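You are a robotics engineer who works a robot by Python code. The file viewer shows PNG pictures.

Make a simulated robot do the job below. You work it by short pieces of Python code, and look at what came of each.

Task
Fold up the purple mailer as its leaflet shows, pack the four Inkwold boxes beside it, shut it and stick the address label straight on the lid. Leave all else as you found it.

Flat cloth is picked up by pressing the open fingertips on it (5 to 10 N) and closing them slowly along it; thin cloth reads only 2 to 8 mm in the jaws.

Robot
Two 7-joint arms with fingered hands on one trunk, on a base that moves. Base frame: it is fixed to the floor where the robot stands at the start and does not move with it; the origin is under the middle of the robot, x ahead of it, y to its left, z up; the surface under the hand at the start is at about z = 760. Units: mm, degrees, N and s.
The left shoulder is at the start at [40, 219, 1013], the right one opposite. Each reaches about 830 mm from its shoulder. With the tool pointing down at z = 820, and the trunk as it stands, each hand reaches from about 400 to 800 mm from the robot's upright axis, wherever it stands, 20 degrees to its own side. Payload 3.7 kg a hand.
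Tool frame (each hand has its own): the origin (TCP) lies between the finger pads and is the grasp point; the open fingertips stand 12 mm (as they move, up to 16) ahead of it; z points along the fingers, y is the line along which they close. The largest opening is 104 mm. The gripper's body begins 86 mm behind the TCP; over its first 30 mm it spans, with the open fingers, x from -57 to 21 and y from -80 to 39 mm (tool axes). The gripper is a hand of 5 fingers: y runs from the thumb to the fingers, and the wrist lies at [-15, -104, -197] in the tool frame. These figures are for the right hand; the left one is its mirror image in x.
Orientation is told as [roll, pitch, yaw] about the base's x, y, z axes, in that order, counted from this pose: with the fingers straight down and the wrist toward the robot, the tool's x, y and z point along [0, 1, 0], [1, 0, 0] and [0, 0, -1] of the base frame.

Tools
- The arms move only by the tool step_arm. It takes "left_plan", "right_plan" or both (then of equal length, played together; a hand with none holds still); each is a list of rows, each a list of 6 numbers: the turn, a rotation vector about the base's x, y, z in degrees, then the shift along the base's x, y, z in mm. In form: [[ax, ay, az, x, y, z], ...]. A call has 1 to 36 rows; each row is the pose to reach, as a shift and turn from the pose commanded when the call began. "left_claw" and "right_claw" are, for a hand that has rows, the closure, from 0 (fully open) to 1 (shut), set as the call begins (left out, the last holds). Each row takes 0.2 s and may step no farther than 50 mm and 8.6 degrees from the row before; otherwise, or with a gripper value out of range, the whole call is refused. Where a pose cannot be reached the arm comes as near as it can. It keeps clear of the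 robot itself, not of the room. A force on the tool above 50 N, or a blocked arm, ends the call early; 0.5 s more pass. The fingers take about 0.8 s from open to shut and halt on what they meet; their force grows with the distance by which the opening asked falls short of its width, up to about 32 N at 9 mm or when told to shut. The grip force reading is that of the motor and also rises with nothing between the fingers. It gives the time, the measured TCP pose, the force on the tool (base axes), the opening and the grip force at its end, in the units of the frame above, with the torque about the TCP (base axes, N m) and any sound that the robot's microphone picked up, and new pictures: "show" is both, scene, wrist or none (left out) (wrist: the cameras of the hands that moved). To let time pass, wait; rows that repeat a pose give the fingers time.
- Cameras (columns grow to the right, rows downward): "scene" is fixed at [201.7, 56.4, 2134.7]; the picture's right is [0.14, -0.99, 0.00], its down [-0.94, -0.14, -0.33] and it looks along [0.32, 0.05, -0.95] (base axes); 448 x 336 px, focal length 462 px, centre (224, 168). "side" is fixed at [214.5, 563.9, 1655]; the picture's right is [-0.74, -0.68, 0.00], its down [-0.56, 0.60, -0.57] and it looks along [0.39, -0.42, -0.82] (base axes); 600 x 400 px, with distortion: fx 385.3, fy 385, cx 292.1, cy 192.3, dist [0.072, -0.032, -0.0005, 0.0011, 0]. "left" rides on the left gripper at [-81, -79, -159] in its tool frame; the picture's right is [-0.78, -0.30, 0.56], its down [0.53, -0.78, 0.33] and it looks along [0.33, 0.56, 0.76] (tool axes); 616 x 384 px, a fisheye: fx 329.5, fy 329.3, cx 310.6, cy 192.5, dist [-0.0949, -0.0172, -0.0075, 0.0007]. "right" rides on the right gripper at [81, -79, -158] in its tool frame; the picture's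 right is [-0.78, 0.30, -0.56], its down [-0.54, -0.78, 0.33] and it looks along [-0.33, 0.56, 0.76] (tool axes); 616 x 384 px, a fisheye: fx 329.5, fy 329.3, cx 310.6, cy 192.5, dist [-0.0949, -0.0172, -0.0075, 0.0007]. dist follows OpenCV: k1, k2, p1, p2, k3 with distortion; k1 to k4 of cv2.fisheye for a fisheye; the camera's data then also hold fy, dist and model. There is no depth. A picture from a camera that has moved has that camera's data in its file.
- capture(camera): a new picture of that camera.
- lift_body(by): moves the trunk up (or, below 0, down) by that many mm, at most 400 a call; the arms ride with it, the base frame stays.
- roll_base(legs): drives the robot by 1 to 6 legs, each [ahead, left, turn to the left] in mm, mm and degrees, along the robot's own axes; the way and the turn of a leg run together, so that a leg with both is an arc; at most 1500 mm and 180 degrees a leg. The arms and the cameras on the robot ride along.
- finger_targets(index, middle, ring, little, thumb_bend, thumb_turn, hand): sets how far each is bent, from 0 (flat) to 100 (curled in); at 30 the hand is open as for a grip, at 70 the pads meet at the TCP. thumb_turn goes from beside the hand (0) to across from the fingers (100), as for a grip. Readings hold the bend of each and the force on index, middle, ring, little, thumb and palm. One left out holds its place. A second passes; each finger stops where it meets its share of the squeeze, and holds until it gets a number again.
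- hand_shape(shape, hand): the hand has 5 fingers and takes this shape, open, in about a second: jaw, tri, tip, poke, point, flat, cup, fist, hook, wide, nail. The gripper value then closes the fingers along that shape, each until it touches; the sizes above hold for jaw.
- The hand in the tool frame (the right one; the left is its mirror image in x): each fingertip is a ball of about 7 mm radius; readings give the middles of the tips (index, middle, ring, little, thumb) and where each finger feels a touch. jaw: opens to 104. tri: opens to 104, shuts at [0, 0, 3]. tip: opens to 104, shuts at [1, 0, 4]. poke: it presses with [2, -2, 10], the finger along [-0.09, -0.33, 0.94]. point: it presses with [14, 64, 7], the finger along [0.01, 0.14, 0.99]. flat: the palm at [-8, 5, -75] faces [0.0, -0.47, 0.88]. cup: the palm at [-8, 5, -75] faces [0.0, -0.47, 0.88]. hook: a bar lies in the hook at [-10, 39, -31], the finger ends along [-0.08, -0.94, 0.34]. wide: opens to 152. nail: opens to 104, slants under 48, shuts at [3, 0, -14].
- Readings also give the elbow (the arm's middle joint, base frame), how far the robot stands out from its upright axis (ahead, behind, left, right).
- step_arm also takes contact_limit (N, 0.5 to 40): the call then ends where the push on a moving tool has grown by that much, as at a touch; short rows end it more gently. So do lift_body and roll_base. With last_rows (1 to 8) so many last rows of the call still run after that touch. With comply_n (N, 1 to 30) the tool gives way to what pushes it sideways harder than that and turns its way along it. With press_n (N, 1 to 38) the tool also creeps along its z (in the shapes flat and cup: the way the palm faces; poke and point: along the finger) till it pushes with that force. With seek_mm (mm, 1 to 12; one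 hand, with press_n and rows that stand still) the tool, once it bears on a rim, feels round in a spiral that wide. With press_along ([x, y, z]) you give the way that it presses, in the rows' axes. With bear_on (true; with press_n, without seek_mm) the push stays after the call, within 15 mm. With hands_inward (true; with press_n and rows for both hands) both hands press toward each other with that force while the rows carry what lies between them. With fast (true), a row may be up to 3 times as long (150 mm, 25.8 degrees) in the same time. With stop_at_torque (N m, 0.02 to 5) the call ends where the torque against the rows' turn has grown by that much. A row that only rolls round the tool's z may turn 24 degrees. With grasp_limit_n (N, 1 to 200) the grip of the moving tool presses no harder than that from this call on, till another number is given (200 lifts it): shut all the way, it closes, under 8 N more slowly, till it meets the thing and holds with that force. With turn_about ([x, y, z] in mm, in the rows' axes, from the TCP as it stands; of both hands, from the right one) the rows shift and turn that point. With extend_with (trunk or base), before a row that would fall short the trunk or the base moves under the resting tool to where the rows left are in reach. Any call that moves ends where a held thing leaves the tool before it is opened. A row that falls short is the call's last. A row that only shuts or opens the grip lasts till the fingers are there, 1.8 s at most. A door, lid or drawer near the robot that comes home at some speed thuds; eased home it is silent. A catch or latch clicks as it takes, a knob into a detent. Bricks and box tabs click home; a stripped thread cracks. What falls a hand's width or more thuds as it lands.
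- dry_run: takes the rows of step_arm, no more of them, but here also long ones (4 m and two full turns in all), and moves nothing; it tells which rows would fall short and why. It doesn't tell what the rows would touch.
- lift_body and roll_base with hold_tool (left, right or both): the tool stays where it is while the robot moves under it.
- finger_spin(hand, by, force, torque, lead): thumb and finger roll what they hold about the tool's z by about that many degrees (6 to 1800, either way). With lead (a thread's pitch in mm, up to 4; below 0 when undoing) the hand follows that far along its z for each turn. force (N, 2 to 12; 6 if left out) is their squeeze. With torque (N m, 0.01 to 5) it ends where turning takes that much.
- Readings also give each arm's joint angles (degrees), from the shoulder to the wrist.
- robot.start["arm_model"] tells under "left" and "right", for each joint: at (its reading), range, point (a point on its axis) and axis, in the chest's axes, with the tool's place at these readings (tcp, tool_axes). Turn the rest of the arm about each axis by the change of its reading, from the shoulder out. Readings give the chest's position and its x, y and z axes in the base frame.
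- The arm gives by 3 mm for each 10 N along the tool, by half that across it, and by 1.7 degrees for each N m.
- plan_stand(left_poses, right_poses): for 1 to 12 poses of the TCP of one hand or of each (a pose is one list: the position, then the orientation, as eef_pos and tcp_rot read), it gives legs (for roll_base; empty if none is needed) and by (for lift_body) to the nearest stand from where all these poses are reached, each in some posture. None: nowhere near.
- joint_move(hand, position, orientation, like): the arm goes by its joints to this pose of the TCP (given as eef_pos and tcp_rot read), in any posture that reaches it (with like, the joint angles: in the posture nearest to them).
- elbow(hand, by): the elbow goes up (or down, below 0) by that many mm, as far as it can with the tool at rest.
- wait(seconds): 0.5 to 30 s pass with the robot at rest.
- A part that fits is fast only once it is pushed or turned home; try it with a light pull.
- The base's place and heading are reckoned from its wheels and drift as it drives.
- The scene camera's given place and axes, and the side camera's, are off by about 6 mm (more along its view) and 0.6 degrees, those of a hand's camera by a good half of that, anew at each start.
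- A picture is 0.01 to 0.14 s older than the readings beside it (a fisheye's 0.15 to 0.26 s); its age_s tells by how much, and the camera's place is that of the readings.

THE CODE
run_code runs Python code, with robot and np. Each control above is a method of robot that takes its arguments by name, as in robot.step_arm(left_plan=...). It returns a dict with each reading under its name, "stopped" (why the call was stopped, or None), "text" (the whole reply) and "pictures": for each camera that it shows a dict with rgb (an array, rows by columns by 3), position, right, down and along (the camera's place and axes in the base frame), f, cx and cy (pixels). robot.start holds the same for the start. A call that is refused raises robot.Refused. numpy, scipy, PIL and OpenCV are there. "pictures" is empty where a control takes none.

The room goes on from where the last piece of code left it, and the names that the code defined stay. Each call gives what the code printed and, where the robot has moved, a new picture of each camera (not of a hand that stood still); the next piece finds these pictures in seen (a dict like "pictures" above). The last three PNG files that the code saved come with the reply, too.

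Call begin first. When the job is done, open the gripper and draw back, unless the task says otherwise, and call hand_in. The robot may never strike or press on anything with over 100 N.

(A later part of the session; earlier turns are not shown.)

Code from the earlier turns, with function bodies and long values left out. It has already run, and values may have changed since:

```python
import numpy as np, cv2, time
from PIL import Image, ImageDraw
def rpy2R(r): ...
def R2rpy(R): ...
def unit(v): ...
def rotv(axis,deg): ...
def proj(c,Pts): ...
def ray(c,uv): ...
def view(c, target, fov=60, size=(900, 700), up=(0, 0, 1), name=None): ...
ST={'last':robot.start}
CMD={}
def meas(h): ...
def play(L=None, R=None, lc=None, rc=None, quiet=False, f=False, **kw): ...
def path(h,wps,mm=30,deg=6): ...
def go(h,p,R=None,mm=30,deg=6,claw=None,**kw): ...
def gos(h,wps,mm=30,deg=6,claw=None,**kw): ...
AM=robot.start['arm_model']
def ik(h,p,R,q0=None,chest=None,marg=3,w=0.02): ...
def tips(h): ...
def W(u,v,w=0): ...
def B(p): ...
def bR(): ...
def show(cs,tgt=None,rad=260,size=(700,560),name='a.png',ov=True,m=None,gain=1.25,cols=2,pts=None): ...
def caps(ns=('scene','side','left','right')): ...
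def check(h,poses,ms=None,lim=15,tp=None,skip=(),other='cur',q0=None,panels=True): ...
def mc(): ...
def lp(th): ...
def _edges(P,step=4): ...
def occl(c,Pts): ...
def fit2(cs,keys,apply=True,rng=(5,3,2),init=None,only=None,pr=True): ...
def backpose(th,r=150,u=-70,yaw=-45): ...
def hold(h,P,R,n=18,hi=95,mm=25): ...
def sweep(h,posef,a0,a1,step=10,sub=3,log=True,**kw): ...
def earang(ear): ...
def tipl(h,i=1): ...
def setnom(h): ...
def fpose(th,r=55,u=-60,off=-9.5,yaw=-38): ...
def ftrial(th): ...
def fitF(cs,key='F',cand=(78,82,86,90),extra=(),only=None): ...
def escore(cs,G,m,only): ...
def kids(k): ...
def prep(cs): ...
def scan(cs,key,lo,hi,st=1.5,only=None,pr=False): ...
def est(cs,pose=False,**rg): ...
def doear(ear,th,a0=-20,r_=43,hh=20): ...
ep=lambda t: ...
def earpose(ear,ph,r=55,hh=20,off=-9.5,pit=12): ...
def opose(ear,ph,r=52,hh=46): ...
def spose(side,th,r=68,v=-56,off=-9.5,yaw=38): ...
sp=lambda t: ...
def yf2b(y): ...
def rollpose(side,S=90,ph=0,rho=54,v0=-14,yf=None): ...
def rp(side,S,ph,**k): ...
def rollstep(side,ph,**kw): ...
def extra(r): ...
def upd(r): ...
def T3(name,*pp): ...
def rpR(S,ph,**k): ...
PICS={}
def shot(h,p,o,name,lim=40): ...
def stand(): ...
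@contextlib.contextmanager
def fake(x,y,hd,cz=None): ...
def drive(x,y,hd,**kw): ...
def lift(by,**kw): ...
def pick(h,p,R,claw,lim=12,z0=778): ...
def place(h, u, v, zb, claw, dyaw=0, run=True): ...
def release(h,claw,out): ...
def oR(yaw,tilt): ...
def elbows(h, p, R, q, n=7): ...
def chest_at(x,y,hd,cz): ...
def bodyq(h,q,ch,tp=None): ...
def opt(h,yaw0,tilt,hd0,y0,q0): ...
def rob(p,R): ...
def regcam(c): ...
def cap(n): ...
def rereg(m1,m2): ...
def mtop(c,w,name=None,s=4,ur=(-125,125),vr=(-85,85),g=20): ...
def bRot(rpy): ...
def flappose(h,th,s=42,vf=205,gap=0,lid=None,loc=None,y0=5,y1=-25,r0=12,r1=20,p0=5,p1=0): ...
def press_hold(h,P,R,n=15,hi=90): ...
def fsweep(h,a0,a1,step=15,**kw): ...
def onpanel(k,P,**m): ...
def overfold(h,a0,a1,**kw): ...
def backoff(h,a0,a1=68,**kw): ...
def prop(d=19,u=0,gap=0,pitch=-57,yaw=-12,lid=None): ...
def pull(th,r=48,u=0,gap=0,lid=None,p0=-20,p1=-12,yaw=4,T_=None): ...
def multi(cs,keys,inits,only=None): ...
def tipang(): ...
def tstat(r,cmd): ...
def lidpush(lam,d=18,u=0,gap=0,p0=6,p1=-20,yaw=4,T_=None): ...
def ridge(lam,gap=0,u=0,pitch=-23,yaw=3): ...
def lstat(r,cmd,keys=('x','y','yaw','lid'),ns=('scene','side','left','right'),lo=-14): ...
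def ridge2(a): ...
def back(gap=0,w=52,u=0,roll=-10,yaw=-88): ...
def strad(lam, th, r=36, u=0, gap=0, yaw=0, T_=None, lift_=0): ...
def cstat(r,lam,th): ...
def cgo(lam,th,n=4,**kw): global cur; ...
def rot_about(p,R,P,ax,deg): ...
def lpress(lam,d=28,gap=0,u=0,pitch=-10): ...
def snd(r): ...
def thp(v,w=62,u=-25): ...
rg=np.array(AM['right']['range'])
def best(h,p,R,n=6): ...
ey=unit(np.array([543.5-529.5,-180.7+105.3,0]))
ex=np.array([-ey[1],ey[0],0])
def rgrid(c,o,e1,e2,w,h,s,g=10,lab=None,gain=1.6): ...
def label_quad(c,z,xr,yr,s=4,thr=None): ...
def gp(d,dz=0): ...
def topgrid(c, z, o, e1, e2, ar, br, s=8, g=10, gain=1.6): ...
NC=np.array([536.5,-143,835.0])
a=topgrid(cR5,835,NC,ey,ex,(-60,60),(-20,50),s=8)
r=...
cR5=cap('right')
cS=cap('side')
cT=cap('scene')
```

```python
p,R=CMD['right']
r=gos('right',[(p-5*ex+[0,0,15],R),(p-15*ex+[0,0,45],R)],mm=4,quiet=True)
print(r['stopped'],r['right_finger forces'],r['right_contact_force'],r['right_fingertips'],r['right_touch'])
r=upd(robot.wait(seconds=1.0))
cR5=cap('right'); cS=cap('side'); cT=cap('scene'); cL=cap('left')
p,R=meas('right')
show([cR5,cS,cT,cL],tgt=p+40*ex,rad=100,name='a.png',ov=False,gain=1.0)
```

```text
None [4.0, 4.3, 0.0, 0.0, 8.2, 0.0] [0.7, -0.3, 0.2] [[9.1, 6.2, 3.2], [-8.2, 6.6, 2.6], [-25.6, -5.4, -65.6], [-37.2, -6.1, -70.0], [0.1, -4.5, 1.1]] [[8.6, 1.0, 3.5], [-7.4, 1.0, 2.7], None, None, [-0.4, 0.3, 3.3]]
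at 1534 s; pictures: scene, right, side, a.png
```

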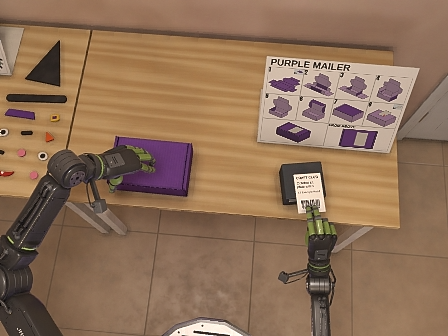

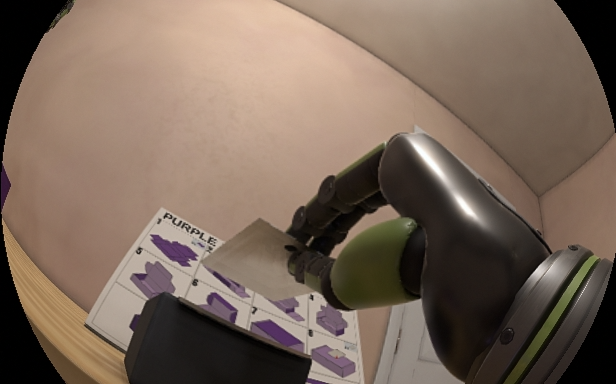

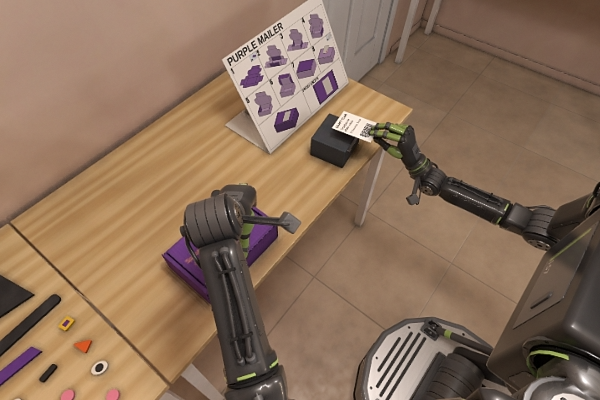

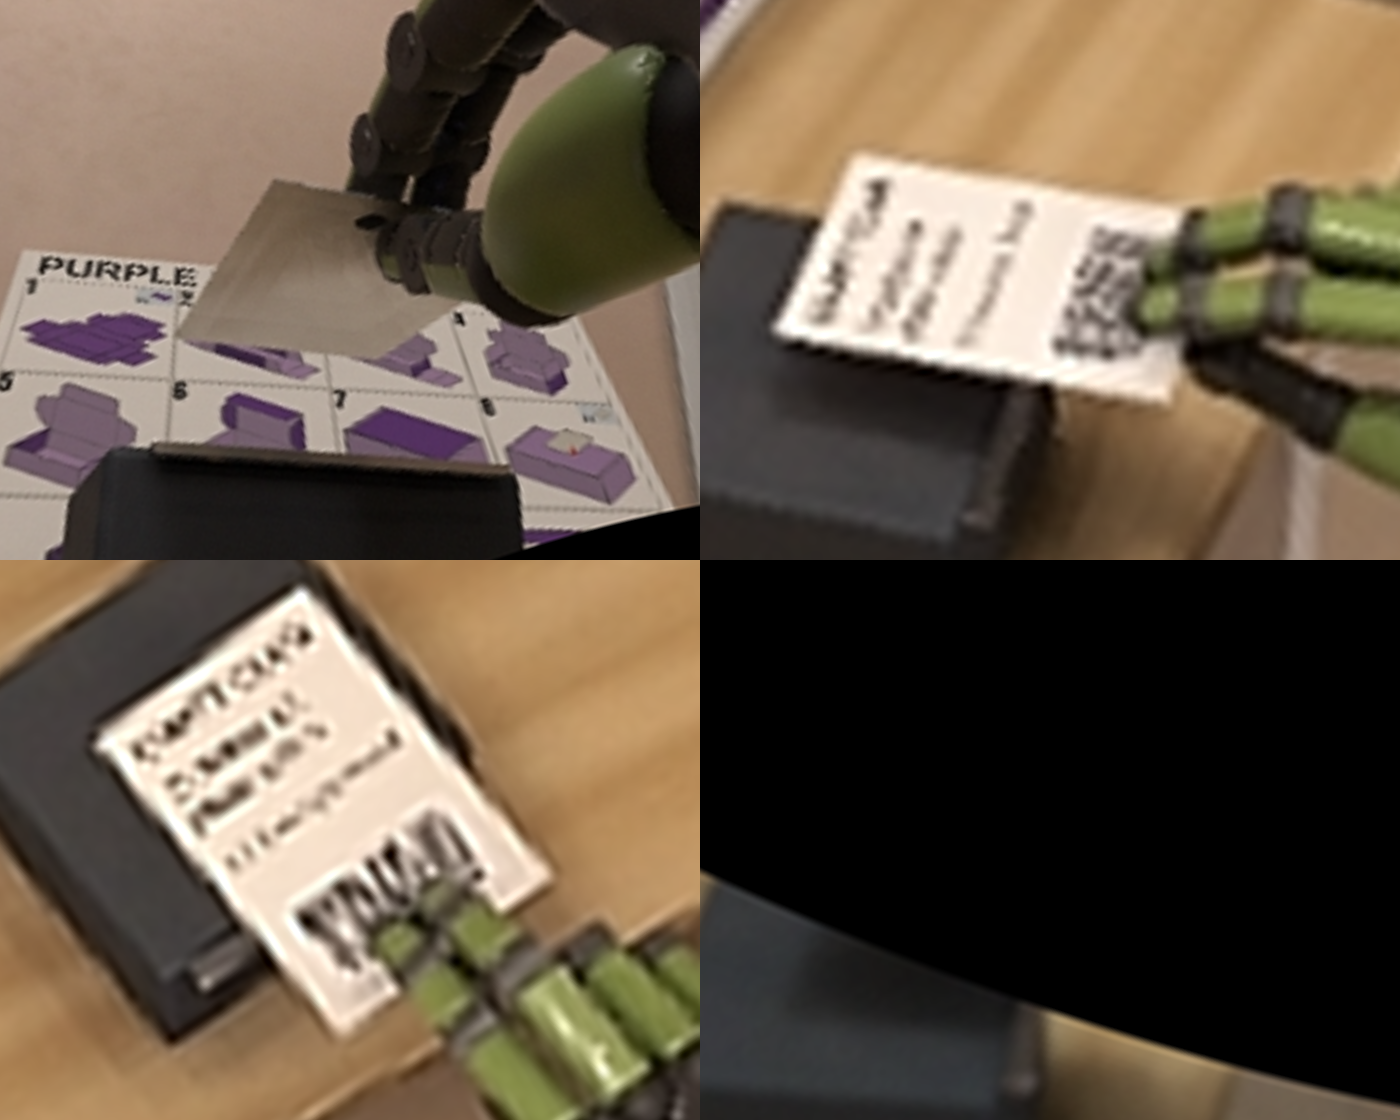

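```python
from scipy.optimize import least_squares
from scipy import ndimage as ndi
def labpts(L,p,R,n=24):
    # L=(x,y,z of near-edge centre in tool frame, pitch(down +), yaw, roll); returns edges in world
    Q=rotv([0,1,0],L[4])@rotv([1,0,0],L[3])@rotv([0,0,1],L[5])
    c=np.array([[38,0,0],[38,0,114],[-38,0,114],[-38,0,0.]])@Q.T+np.array(L[:3])
    return c@R.T+p   # NL, FL, FR, NR
im=cv2.resize(cR5['rgb'][200:320,180:340],None,fx=8,fy=8,interpolation=cv2.INTER_CUBIC); im=np.clip((im/255.)**.7*300,0,255).astype(np.uint8)
p,R=meas('right'); L0=np.array([0,.7,-8,0,0,0.])
for q in labpts(L0,p,R):
    uv=np.array(proj(cR5,q)).ravel()[:2]; print(uv); cv2.drawMarker(im,(int((uv[0]-180+.5)*8),int((uv[1]-200+.5)*8)),(0,255,255),cv2.MARKER_CROSS,15,1)
Image.fromarray(im).save('e.png')
Rp=bRot((0,-76,0)); Pp=W(18,-44,105)
Rl=bRot((0,-25,-90)); Pl=W(10,47,92)
for (x,y,hd,cz) in [(0,450,0,1105),(-40,450,0,1105),(20,400,0,1105),(20,500,0,1105),(60,420,-10,1105)]:
    with fake(x,y,hd,cz):
        q,e=ik('right',Pp,Rp,np.array([10,25,-20,80,25,45,0.])); q2,e2=ik('left',Pl,Rl,np.array(ST['last']['left_joint angles']))
        rl=np.array(AM['left']['range'])
        print((x,y,hd),q.round(),round(e,1),np.minimum(q-rg[:,0],rg[:,1]-q).min().round(),'|',q2.round(),round(e2,1),np.minimum(q2-rl[:,0],rl[:,1]-q2).min().round())
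```

```text
[259.5 218.2]
[202.4 253.6]
[275.9 293.8]
[362.3 279.1]
(0, 450, 0) [  3.  -5.  -7.  95.  17.  16. -24.] 0.0 18.0 | [ 78. -12. -67.   7. 126. -61. -90.] 49.1 5.0
(-40, 450, 0) [ 10.  -5.  -7.  87.  19.  17. -24.] 0.0 18.0 | [ 78. -11. -66.   8. 126. -57. -91.] 77.6 6.0
(20, 400, 0) [ -1. -12. -10.  96.  15.  18. -29.] 0.0 11.0 | [ 77.  -8. -58.   8. 119. -69. -91.] 26.8 6.0
(20, 500, 0) [ -1.   2.  -5. 100.  19.  15. -19.] 0.0 25.0 | [ 77. -16. -64.   8. 123. -58. -88.] 46.2 6.0
(60, 420, -10) [ -3. -10. -19.  98.  14.  17. -26.] 0.0 13.0 | [ 64.  15. -51.  47. 106. -64. -70.] 0.0 38.0
at 1534 s; pictures: e.png
```

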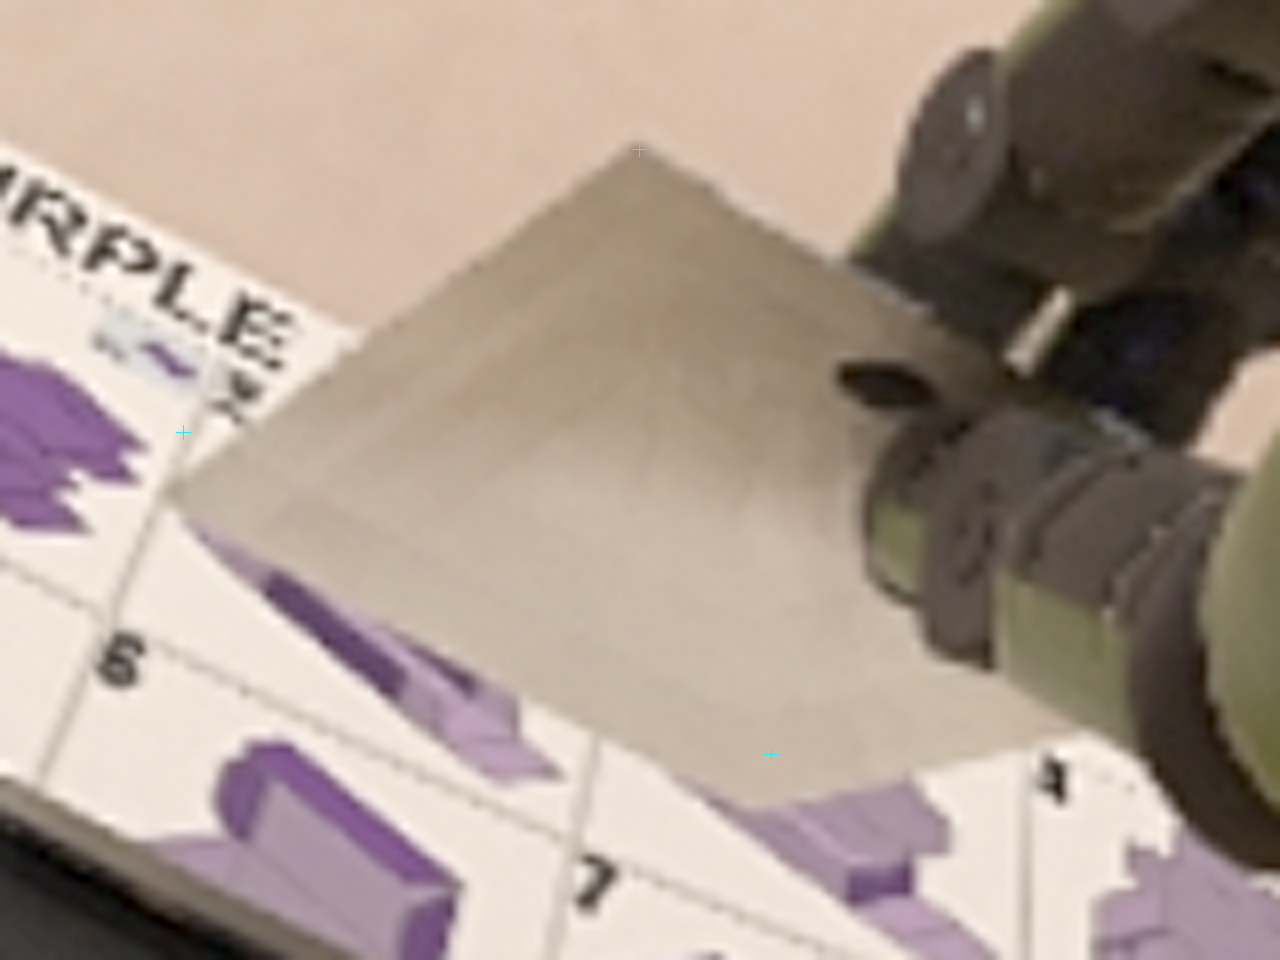

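```python
obs=np.array([[638,143],[163,493],[760,808]])/8-.5+[180,200]
p,R=meas('right')
def res(L):
    c=labpts(L,p,R); e=[(np.array(proj(cR5,c[i])).ravel()[:2]-obs[i]) for i in range(3)]
    ct=labpts(L,np.zeros(3),np.eye(3)); n=unit(np.cross(ct[1]-ct[0],ct[3]-ct[0]))
    return np.r_[np.concatenate(e)/.5,(np.array([0,.7,3])-ct[0])@n/1.0,L[5]/1.0,L[0]/2,L[4]/1.5]
LL=least_squares(res,L0).x; print(LL.round(2),res(LL).round(1))
for (x,y,hd,cz) in [(60,480,-10,1105),(60,520,-15,1105),(80,520,-10,1105),(60,560,-20,1105),(90,500,-10,1105),(70,500,-10,1050)]:
    with fake(x,y,hd,cz):
        q,e=ik('right',Pp,Rp,np.array([10,25,-20,80,25,45,0.]))
        s=f"{(x,y,hd,cz)} {q.round()} {e:.1f} {np.minimum(q-rg[:,0],rg[:,1]-q).min():.0f}"
        for rpy in ((0,-25,-90),(0,-25,-65)):
            q2,e2=ik('left',Pl,bRot(rpy),np.array(ST['last']['left_joint angles']))
            s+=f" | {q2.round()} {e2:.1f} {np.minimum(q2-rl[:,0],rl[:,1]-q2).min():.0f}"
        print(s)
```

```text
[ 0.2  1.4 -7.9  3.8 -0.5 -0.2] [ 0.   0.   0.  -0.1 -0.1  0.1 -0.  -0.2  0.1 -0.3]
(60, 480, -10, 1105) [ -2.  -1. -16. 100.  17.  15. -20.] 0.0 22 | [ 67.   5. -51.  37. 105. -61. -71.] 0.0 28 | [ 63.  17. -64.  69.  76. -35. -18.] 0.0 40
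(60, 520, -15, 1105) [  3.   3. -19.  97.  19.  15. -16.] 0.0 26 | [ 66.   8. -52.  40. 104. -57. -67.] 0.0 31 | [ 62.  18. -63.  70.  69. -34. -11.] 0.0 41
(80, 520, -10, 1105) [ -4.   5. -14. 104.  19.  15. -17.] 0.0 28 | [ 67.   2. -53.  40. 103. -57. -67.] 0.0 25 | [ 62.  13. -65.  69.  67. -35. -10.] 0.0 36
(60, 560, -20, 1105) [  9.   8. -23.  93.  21.  16. -11.] 0.0 31 | [ 66.  10. -52.  42. 102. -54. -63.] 0.0 33 | [ 61.  19. -61.  70.  62. -34.  -4.] 0.0 42
(90, 500, -10, 1105) [ -7.   2. -15. 106.  18.  15. -18.] 0.0 25 | [ 64.   8. -55.  49. 102. -56. -62.] 0.0 31 | [ 60.  17. -64.  76.  65. -36.  -8.] 0.0 40
(70, 500, -10, 1050) [ -2.  -2. -12. 111.  13.   3. -15.] 0.0 21 | [ 71.   6. -53.  44. 103. -61. -61.] 0.0 29 | [ 68.  16. -64.  73.  71. -40.  -9.] 0.0 39
at 1534 s; pictures: none, as the robot has not moved
```

```python
ps=path('right',[(np.array([490,-130,985.]),rpy2R([0,-80,14]))],mm=10,deg=2)
check('right',ps,lim=30)
r=play(R=ps); print(r['right_finger forces'],r['right_joint angles'])
if not r['stopped']:
    r=drive(60,540,-17); print(r['right_finger forces'])
cs=caps()
m1=fit2(cs[:2],['x','y','yaw'],apply=False); m2=fit2(cs[2:],['x','y','yaw'],apply=False,rng=(14,9,6,4,2))
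show(cs,tgt=W(0,0,60),rad=220,name='a.png',m=m2)
```

```text
right n=11 ikerr 0 (27, 'J4', 10) [ -1.  26.  -1. 117.  17.   4.  11.] 
t=1536.3 stop=None
  R p=[ 488.2 -130.3  983.6] rpy=[ -0.6 -80.1  14.2] F=[0.5 0.2 0.1] w=0.0 g=10.3
  >> right joints allow a turn about the tool's z of: [30.0, -240.0]
[3.8, 4.2, 0.0, 0.0, 8.1, 0.0] [-1.3, 25.6, -0.8, 117.3, 17.4, 4.5, 10.7]
t=1540.1 stop=None
  L p=[ 657.6  598.2 1010.5] rpy=[  0.   -0.3 -69.1] F=[-1.   0.   0.3] w=102.8 g=0.0
  R p=[495.4 163.7 983.5] rpy=[ -0.7 -80.2  -2.1] F=[-0.2  0.7 -0.9] w=0.0 g=10.1
[ 58.9 543.7 -16.6] [57.9, 541.3, 1105.1]
[4.1, 3.7, 0.1, 0.1, 7.9, 0.0]
fit2 x=625.2 y=334.2 yaw=1.1 n 1792 med 0.17
fit2 x=624.0 y=330.4 yaw=-0.2 n 1203 med 0.63
at 1540 s; pictures: scene, right, left, side, a.png
```

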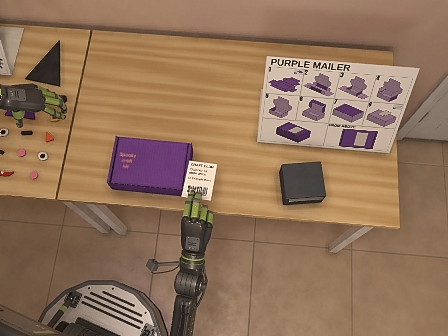

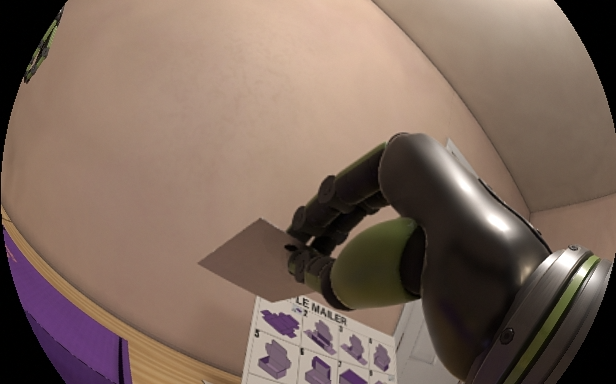

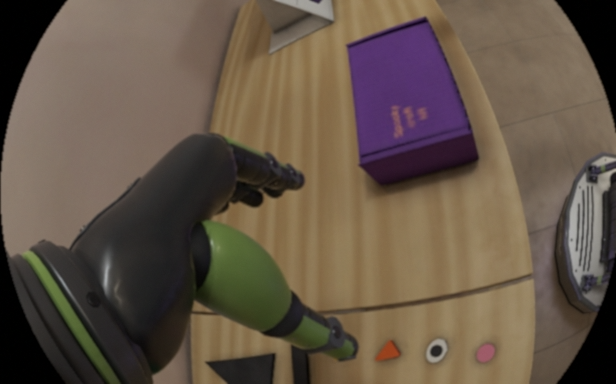

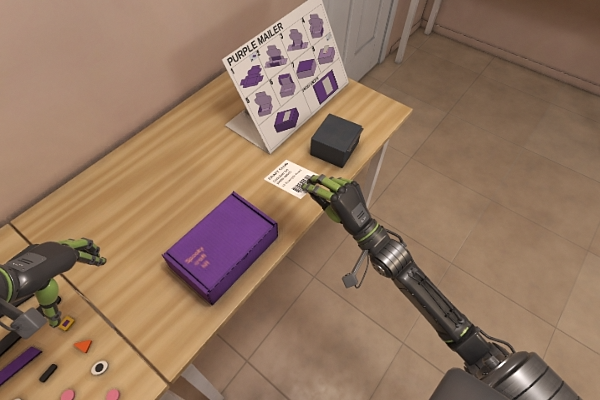

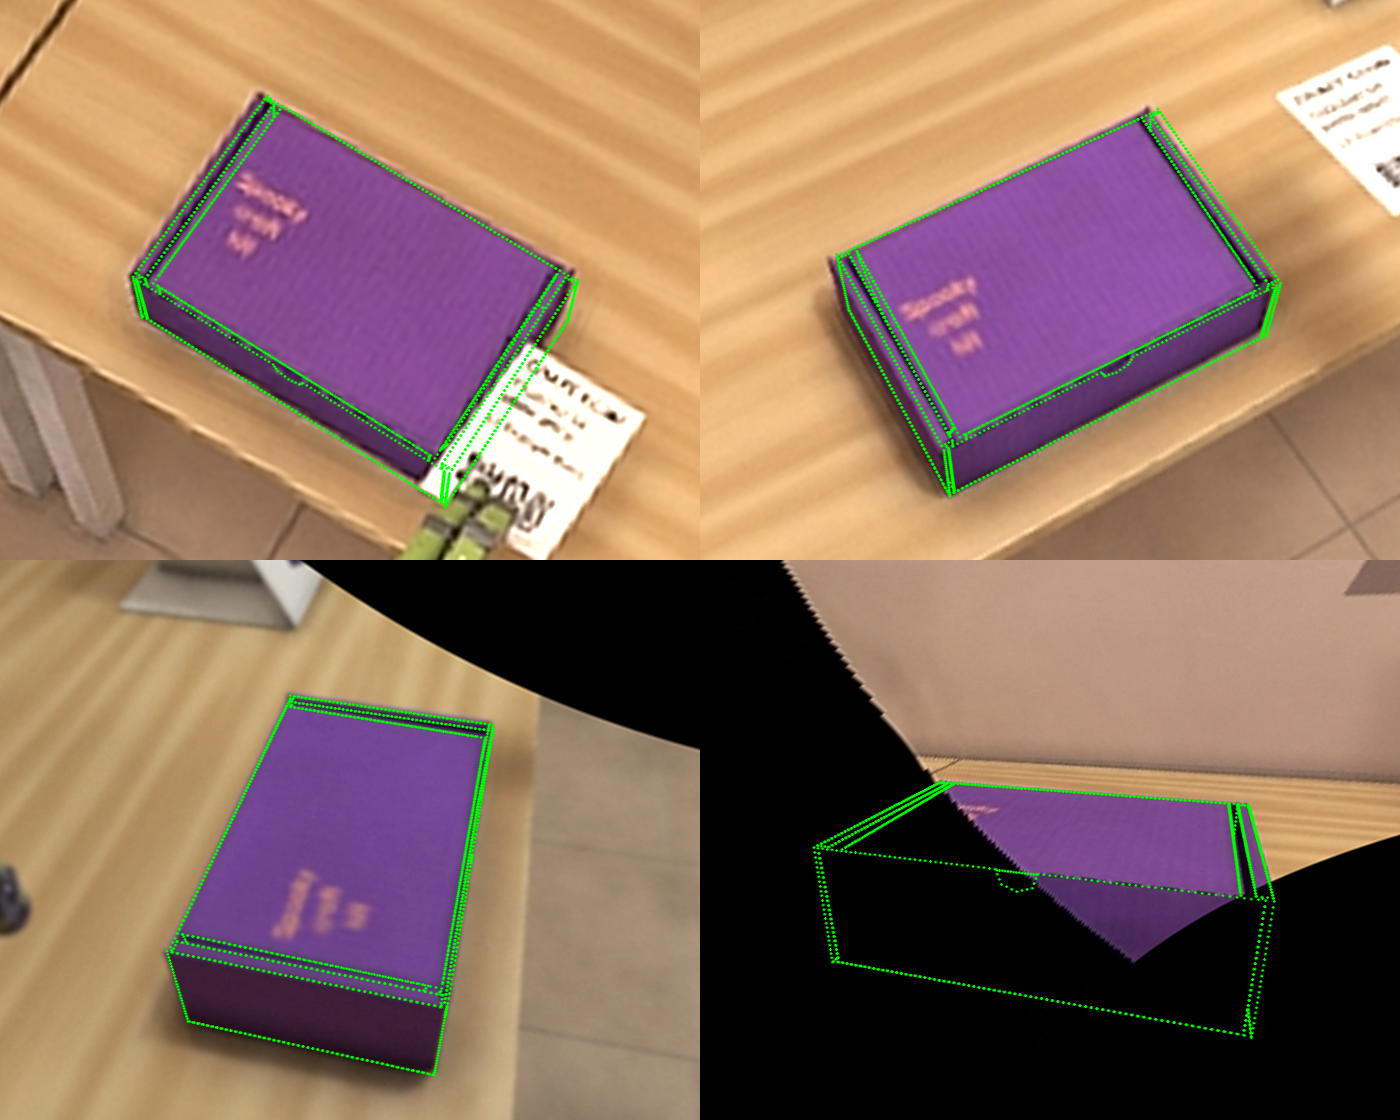

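```python
rereg(m1,m2)
g=PICS['g1']
d=unit(np.array(ray(g,(237,120))[1]) if isinstance(ray(g,(237,120)),tuple) else np.array(ray(g,(237,120))))
v=view(g,np.array(g['position'])+d*300,fov=30,size=(1000,800),name='v1.png')
print(type(v))
```

```text
<class 'dict'>
at 1540 s; pictures: v1.png
```

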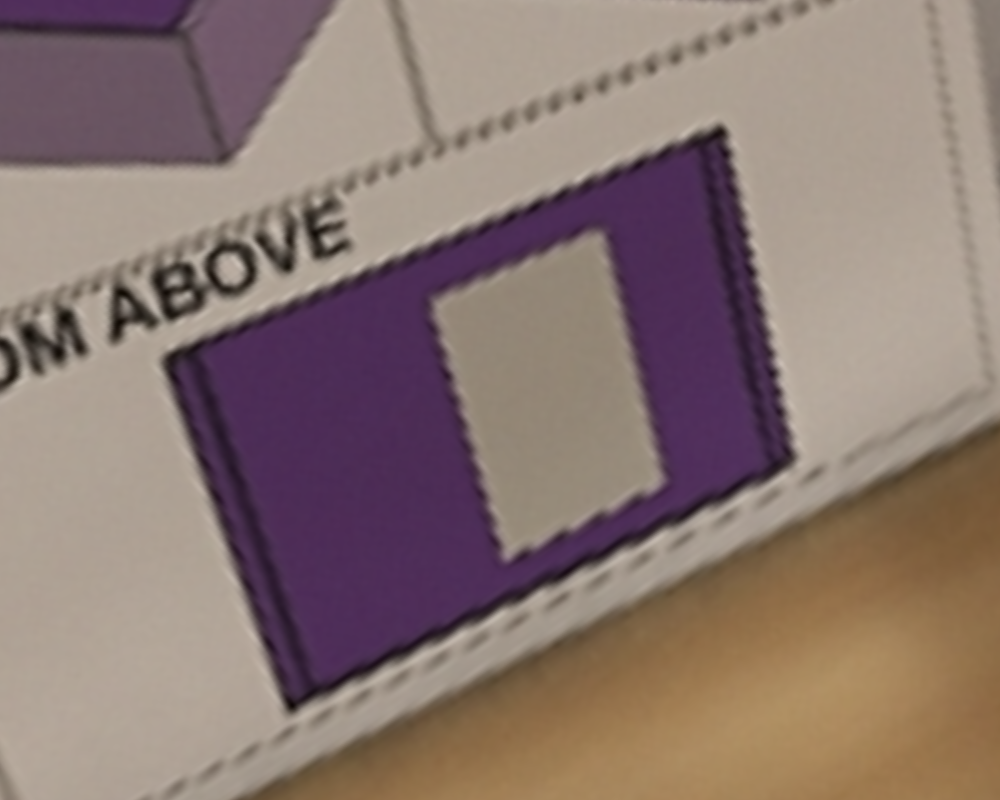

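```python
H=cv2.getPerspectiveTransform(np.float32([[163,357],[725,125],[796,462],[287,714]]),np.float32([[-117,76],[117,76],[117,-76],[-117,-76]]))
q=cv2.perspectiveTransform(np.float32([[[430,297],[606,226],[668,484],[505,564]]]),H)[0]; print(q.round(1),q.mean(0))
LT=labpts(LL,np.zeros(3),np.eye(3))   # NL,FL,FR,NR in tool
def lab_pose(u,vfar,wfar,alpha,yaw=0,roll=0):
    # tool pose that puts the label's far-edge centre at (u,vfar,wfar), sloping down by alpha toward the back
    f=unit((LT[1]+LT[2]-LT[0]-LT[3])); l=unit(LT[1]-LT[2]); n=np.cross(f,l); A=np.c_[f,l,n]
    Rb=bR(); Q=rotv([0,0,1],yaw)@rotv(-Rb[:,0],alpha)@rotv(Rb[:,1],roll)
    Bm=Q@np.c_[Rb[:,1],-Rb[:,0],Rb[:,2]]
    R=Bm@A.T
    return W(u,vfar,wfar)-R@((LT[1]+LT[2])/2),R
p,R=lab_pose(18,57,74,16); print(p,R2rpy(R),[B(x).round(1) for x in labpts(LL,p,R)])
ph=lab_pose(18,57,110,16)
ps=path('right',[(ph[0]+[-20,-20,50],ph[1]),ph],mm=10,deg=2)
check('right',ps,lim=30); check('right',[(p,R)],lim=30)
```

```text
[[-17.9  57.7]
 [ 57.7  56.4]
 [ 57.6 -58.4]
 [-18.2 -58.7]] [19.8 -0.8]
[578.8 312.5 864.7] [  1.5 -77.8  -1.3] [array([-20. , -52.6, 105.4]), array([-20.,  57.,  74.]), array([56., 57., 74.]), array([ 56. , -52.6, 105.4])]
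right n=21 ikerr 0 (26, 'J2', 20) [  5.   3. -16.  99.   6.  11.  -1.] 
right n=1 ikerr 0 (26, 'J2', 0) [  5.   3. -17.  93.   7.  18.  -2.] F:1(th@0) lid:4(th@0) tuck:5(th@0)
at 1540 s; pictures: none, as the robot has not moved
```

```python
r=play(R=ps); print(r['right_finger forces'],r['right_joint angles'])
robot.hand_shape(shape='poke',hand='left'); r=upd(robot.hand_shape(shape='poke',hand='left')); print(r['left_fingertips'],r['left_bend'])
TLp=np.array(r['left_fingertips'])
for rpy in ((0,-15,-90),(0,-25,-90),(0,-15,-100),(0,-15,-75)):
    Rl=bRot(rpy); Pl=W(19,46,76+7)-Rl@TLp[0]
    print(rpy, B(Pl+Rl@[-81,-79,-159]).round())
    check('left',[(Pl,Rl)],lim=40,other=lab_pose(19,56.5,74,16)) if False else check('left',[(Pl,Rl)],lim=40)
```

```text
t=1544.7 stop=None
  R p=[578.8 315.3 900.3] rpy=[  0.3 -77.7   0.3] F=[ 0.8 -0.9  0.2] w=0.0 g=10.2
  >> right joints allow a turn about the tool's z of: [10.0, -310.0]
[4.0, 4.1, 0.0, 0.0, 8.1, 0.1] [5.0, 3.4, -16.6, 100.0, 5.9, 11.1, -1.1]
[[-1.9, 0.1, 3.2], [8.7, -4.4, -47.4], [24.5, -6.8, -55.4], [36.4, -8.3, -60.2], [-5.4, -2.8, -41.2]] [71.0, 93.0, 95.0, 96.0, 100.0, 100.0]
(0, -15, -90) [-99. -33. 219.]
left n=1 ikerr 0 (22, 'J2', 0) [ 74.  -1. -57.  24.  99. -60. -66.] B:23(tip0@0) lid:3(tip0@0)
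(0, -25, -90) [-121.  -33.  197.]
left n=1 ikerr 0 (26, 'J2', 0) [ 69.   3. -51.  31. 104. -57. -71.] B:23(tip0@0) lid:3(tip0@0)
(0, -15, -100) [-111.  -11.  219.]
left n=1 ikerr 14 (6, 'J4', 0) [ 79.  -7. -60.   8. 110. -68. -83.] B:23(tip0@0) lid:3(tip0@0)
(0, -15, -75) [-75. -61. 219.]
left n=1 ikerr 0 (32, 'J2', 0) [ 70.   9. -65.  50.  87. -46. -33.] B:23(tip0@0) lid:3(tip0@0)
at 1547 s; pictures: scene, right, left, side
```

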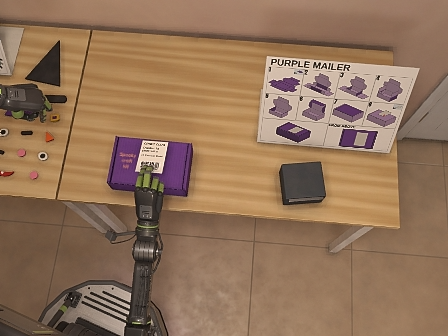

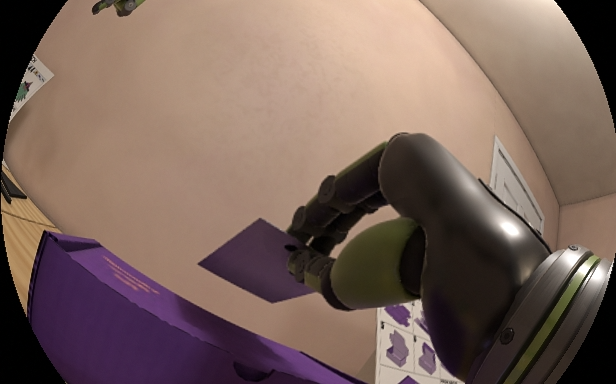

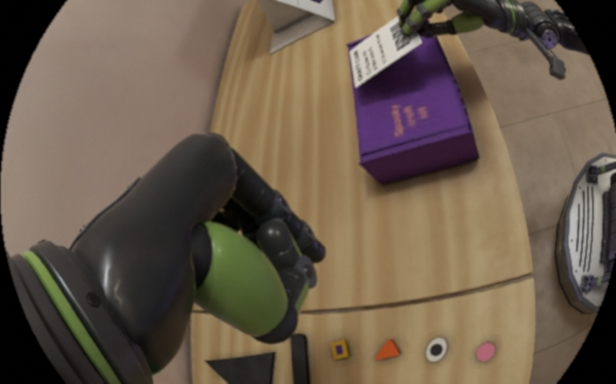

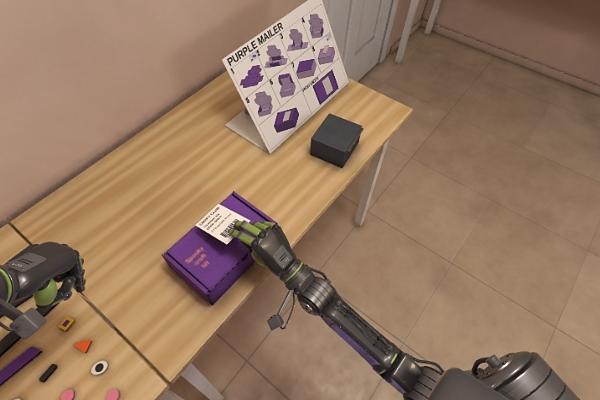

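```python
Rl=bRot((0,-22,-80))
def pin(u,v,w): return W(u,v,w)-Rl@TLp[0],Rl
ps=path('left',[pin(-120,50,200),pin(-45,50,135)],mm=20,deg=4)
check('left',ps,lim=40)
r=play(L=ps); print(r['left_joint angles'])
cs=caps()
m2=fit2(cs[2:3],['x','y','yaw'],apply=False,rng=(6,4,2)); m3=fit2(cs[3:],['x','y','yaw'],apply=False,rng=(6,4,2))
p,R=meas('right')
show(cs,tgt=W(0,0,70),rad=160,name='a.png',m=m2,pts=list(labpts(LL,p,R)),gain=1.1)
```

```text
left n=13 ikerr 0 (39, 'J6', 0) [ 68.  22. -58.  62.  96. -50. -41.] 
t=1550.3 stop=None
  L p=[676.6 377.4 897.3] rpy=[  0.  -22.2 -80.3] F=[-0.3 -0.1  0.8] w=0.0 g=0.0
  >> left joints allow a turn about the tool's z of: [40.0, -160.0]
[67.4, 21.7, -57.2, 63.2, 94.9, -50.7, -40.9]
fit2 x=624.0 y=328.6 yaw=-1.2 n 447 med 0.97
fit2 x=630.5 y=330.7 yaw=-0.2 n 462 med 0.49
at 1550 s; pictures: scene, left, side, a.png
```

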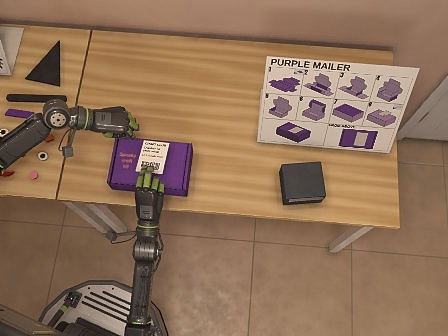

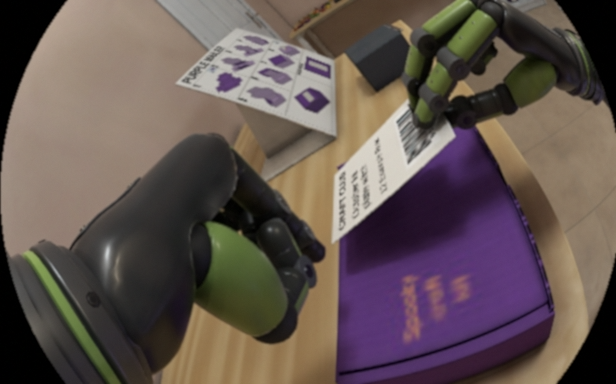

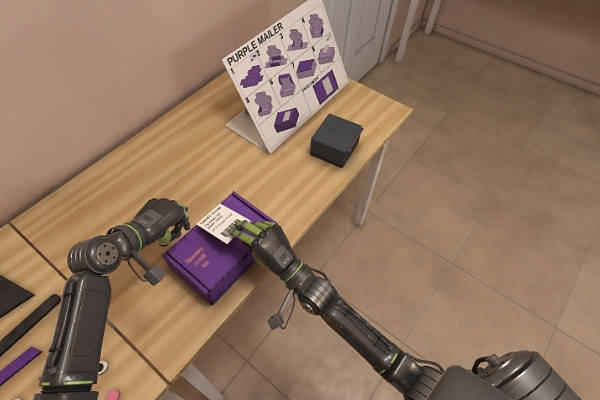

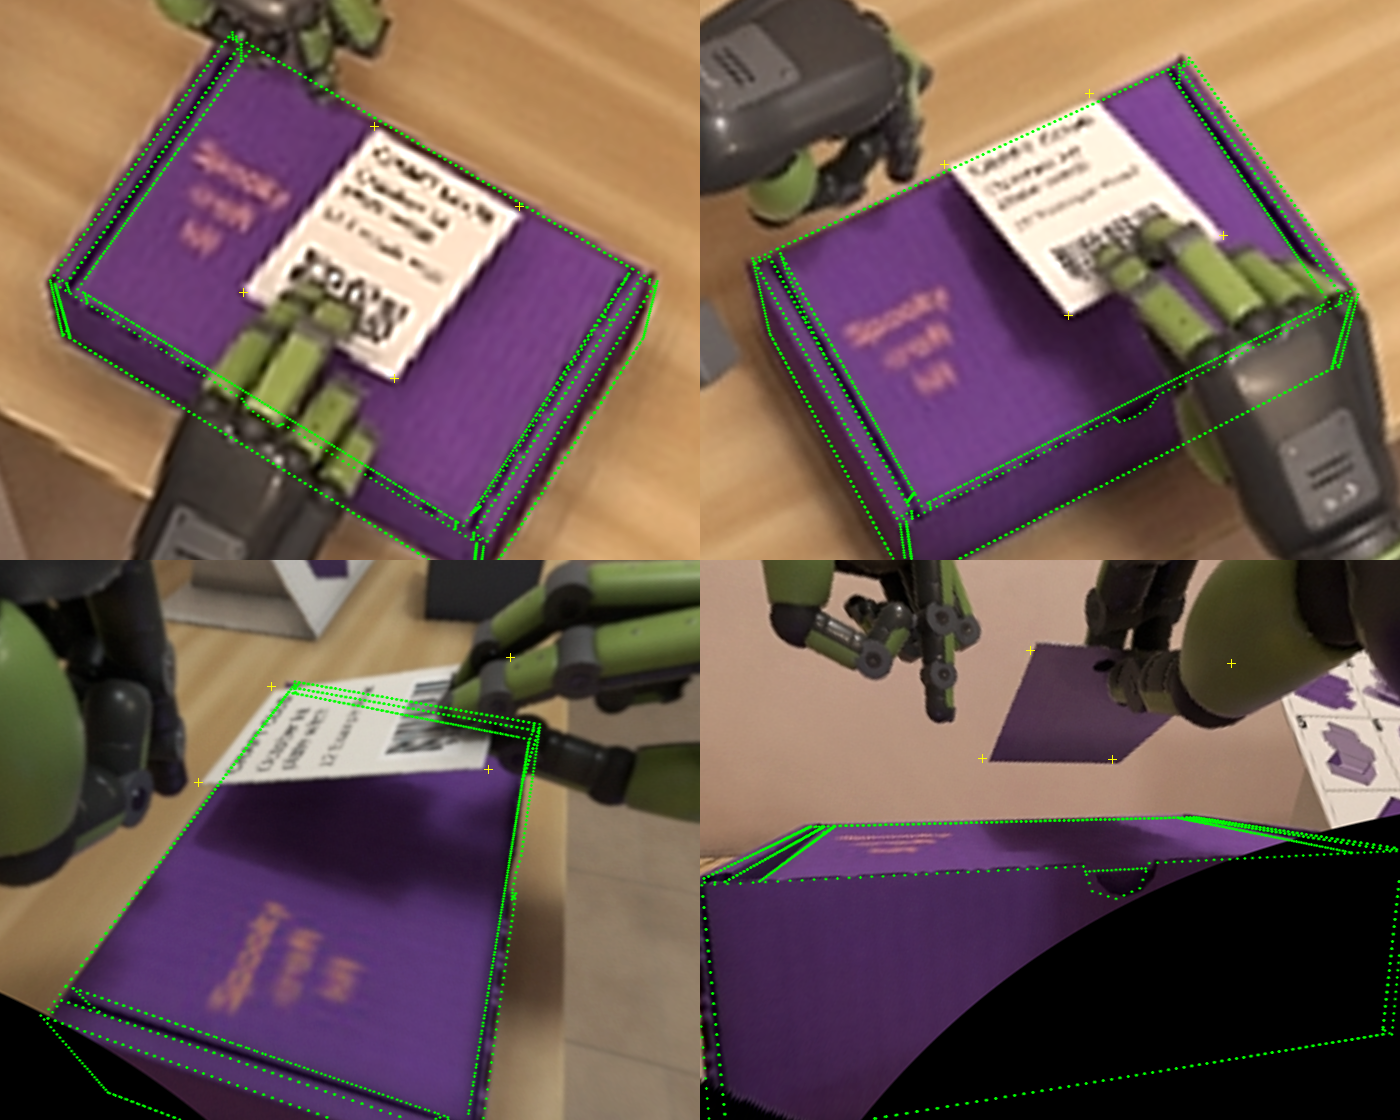

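```python
LP=dict(u=19,v=56.5,yaw=0.,roll=0.)
def lp(w,alpha=16): return lab_pose(LP['u'],LP['v'],w,alpha,LP['yaw'],LP['roll'])
r=go('right',*lp(86),mm=4,quiet=True); print(r['stopped'],r['right_finger forces'])
r=upd(robot.wait(seconds=0.6))
def capavg(n,k=3):
    c=cap(n); a=c['rgb'].astype(float)
    for i in range(k-1): a+=cap(n)['rgb']
    c=dict(c); c['rgb']=np.round(a/k).astype(np.uint8); return c
def edge_line(c,a,b,nrm,kind,ch,half=7,n=24,step=.25):
    # returns offsets (along nrm) at fractions t of segment a-b ; kind: +1 rising along nrm, -1 falling, 0 dark ridge
    ts=np.linspace(0,1,n); os_=np.arange(-half,half+1e-6,step)
    P=(a[None,None]+(b-a)[None,None]*ts[:,None,None]+nrm[None,None]*os_[None,:,None]).reshape(-1,3)
    uv=np.array(proj(c,P)).reshape(-1,2) if np.array(proj(c,P)).shape[-1]==2 else np.array(proj(c,P)).T[:,:2]
    im=c['rgb'].astype(float)@np.array(ch,float)
    s=ndi.map_coordinates(im,[uv[:,1],uv[:,0]],order=3,mode='nearest').reshape(n,-1)
    pxmm=np.linalg.norm(uv.reshape(n,-1,2)[:,-1]-uv.reshape(n,-1,2)[:,0],axis=1).mean()/(2*half)
    sg=max(.6/pxmm/step,1)
    g=ndi.gaussian_filter1d(s,sg,axis=1,order=1,mode='nearest')*kind if kind else -ndi.gaussian_filter1d(s,sg,axis=1,mode='nearest')
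    k=g[:,3:-3].argmax(1)+3; o=os_[k]
    w=np.ones(n)
    for it in range(6):
        co=np.polyfit(ts-.5,o,1,w=w); e=o-np.polyval(co,ts-.5); w=1/np.sqrt(1+(e/max(.25,1.5*np.median(abs(e))))**4)
    return co[1],np.degrees(np.arctan2(co[0],np.linalg.norm(b-a))),np.median(abs(e))
def measure(c,Q,wl=74.5,near=False):
    Rb=bR(); U,V=Rb[:,0],Rb[:,1]; G=(0,1,0); out={}
    # angles are reported as yaw (ccw +)
    o,a,e=edge_line(c,W(-100,76,wl),W(100,76,wl),V,+1,G); out['back']=(76+o,a,e)
    o,a,e=edge_line(c,W(-106,-60,wl),W(-106,65,wl),U,0,(1,1,1),half=6); out['slotL']=(-106+o,-a,e)
    o,a,e=edge_line(c,W(106,-60,wl),W(106,65,wl),U,0,(1,1,1),half=6); out['slotR']=(106+o,-a,e)
    NL,FL,FR,NR=Q; l=unit(FR-FL); f=unit(FL-NL); y0=np.degrees(np.arctan2(l@V,l@U))
    o,a,e=edge_line(c,NL+f*6,FL-f*6,l,+1,G); out['labL']=(B((NL+FL)/2)[0]+o,y0-a,e)
    o,a,e=edge_line(c,NR+f*6,FR-f*6,l,-1,G); out['labR']=(B((NR+FR)/2)[0]+o,y0-a,e)
    o,a,e=edge_line(c,FL+l*5,FR-l*5,f,-1,G); out['labF']=(B((FR+FL)/2)[1]+o,y0+a,e)
    if near:
        o,a,e=edge_line(c,NL+l*5,NR-l*5,f,+1,G); out['labN']=(B((NR+NL)/2)[1]+o,y0+a,e)
    print('  '.join(f"{k} {v[0]:.1f} {v[1]:+.2f}° ({v[2]:.2f})" for k,v in out.items()))
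    return out
cs=[capavg('scene'),capavg('side'),capavg('left',2),cap('right')]
Q=labpts(LL,*CMD['right']); print([B(x).round(1) for x in Q]); print([B(x).round(1) for x in labpts(LL,*meas('right'))])
for c in cs[:3]: measure(c,Q)
show(cs,tgt=W(0,0,70),rad=150,name='a.png',ov=False,pts=list(Q),gain=1.0)
```

```text
None [3.9, 4.7, 0.0, 0.1, 8.5, 0.0]
[array([-19. , -53.1, 117.4]), array([-19. ,  56.5,  86. ]), array([57. , 56.5, 86. ]), array([ 57. , -53.1, 117.4])]
[array([-19.1, -52.7, 117.1]), array([-19.8,  56.7,  85.3]), array([56.2, 57.3, 85.5]), array([ 56.9, -52.2, 117.3])]
back 74.7 -0.10° (0.45)  slotL -108.0 +0.23° (0.14)  slotR 105.8 -0.12° (0.25)  labL -21.5 -0.87° (0.31)  labR 55.4 -0.64° (0.27)  labF 55.3 -0.90° (0.25)
back 74.9 -0.04° (0.12)  slotL -106.7 -0.03° (0.02)  slotR 106.3 -0.37° (0.10)  labL -20.5 +0.17° (0.12)  labR 55.6 +0.43° (0.10)  labF 54.8 -1.23° (0.09)
back 73.2 +0.36° (0.09)  slotL -106.5 -0.14° (0.08)  slotR 107.2 +3.52° (1.64)  labL -22.4 +1.87° (0.07)  labR 53.0 +2.26° (0.24)  labF 53.3 -0.95° (0.08)
at 1553 s; pictures: scene, right, side, a.png
```

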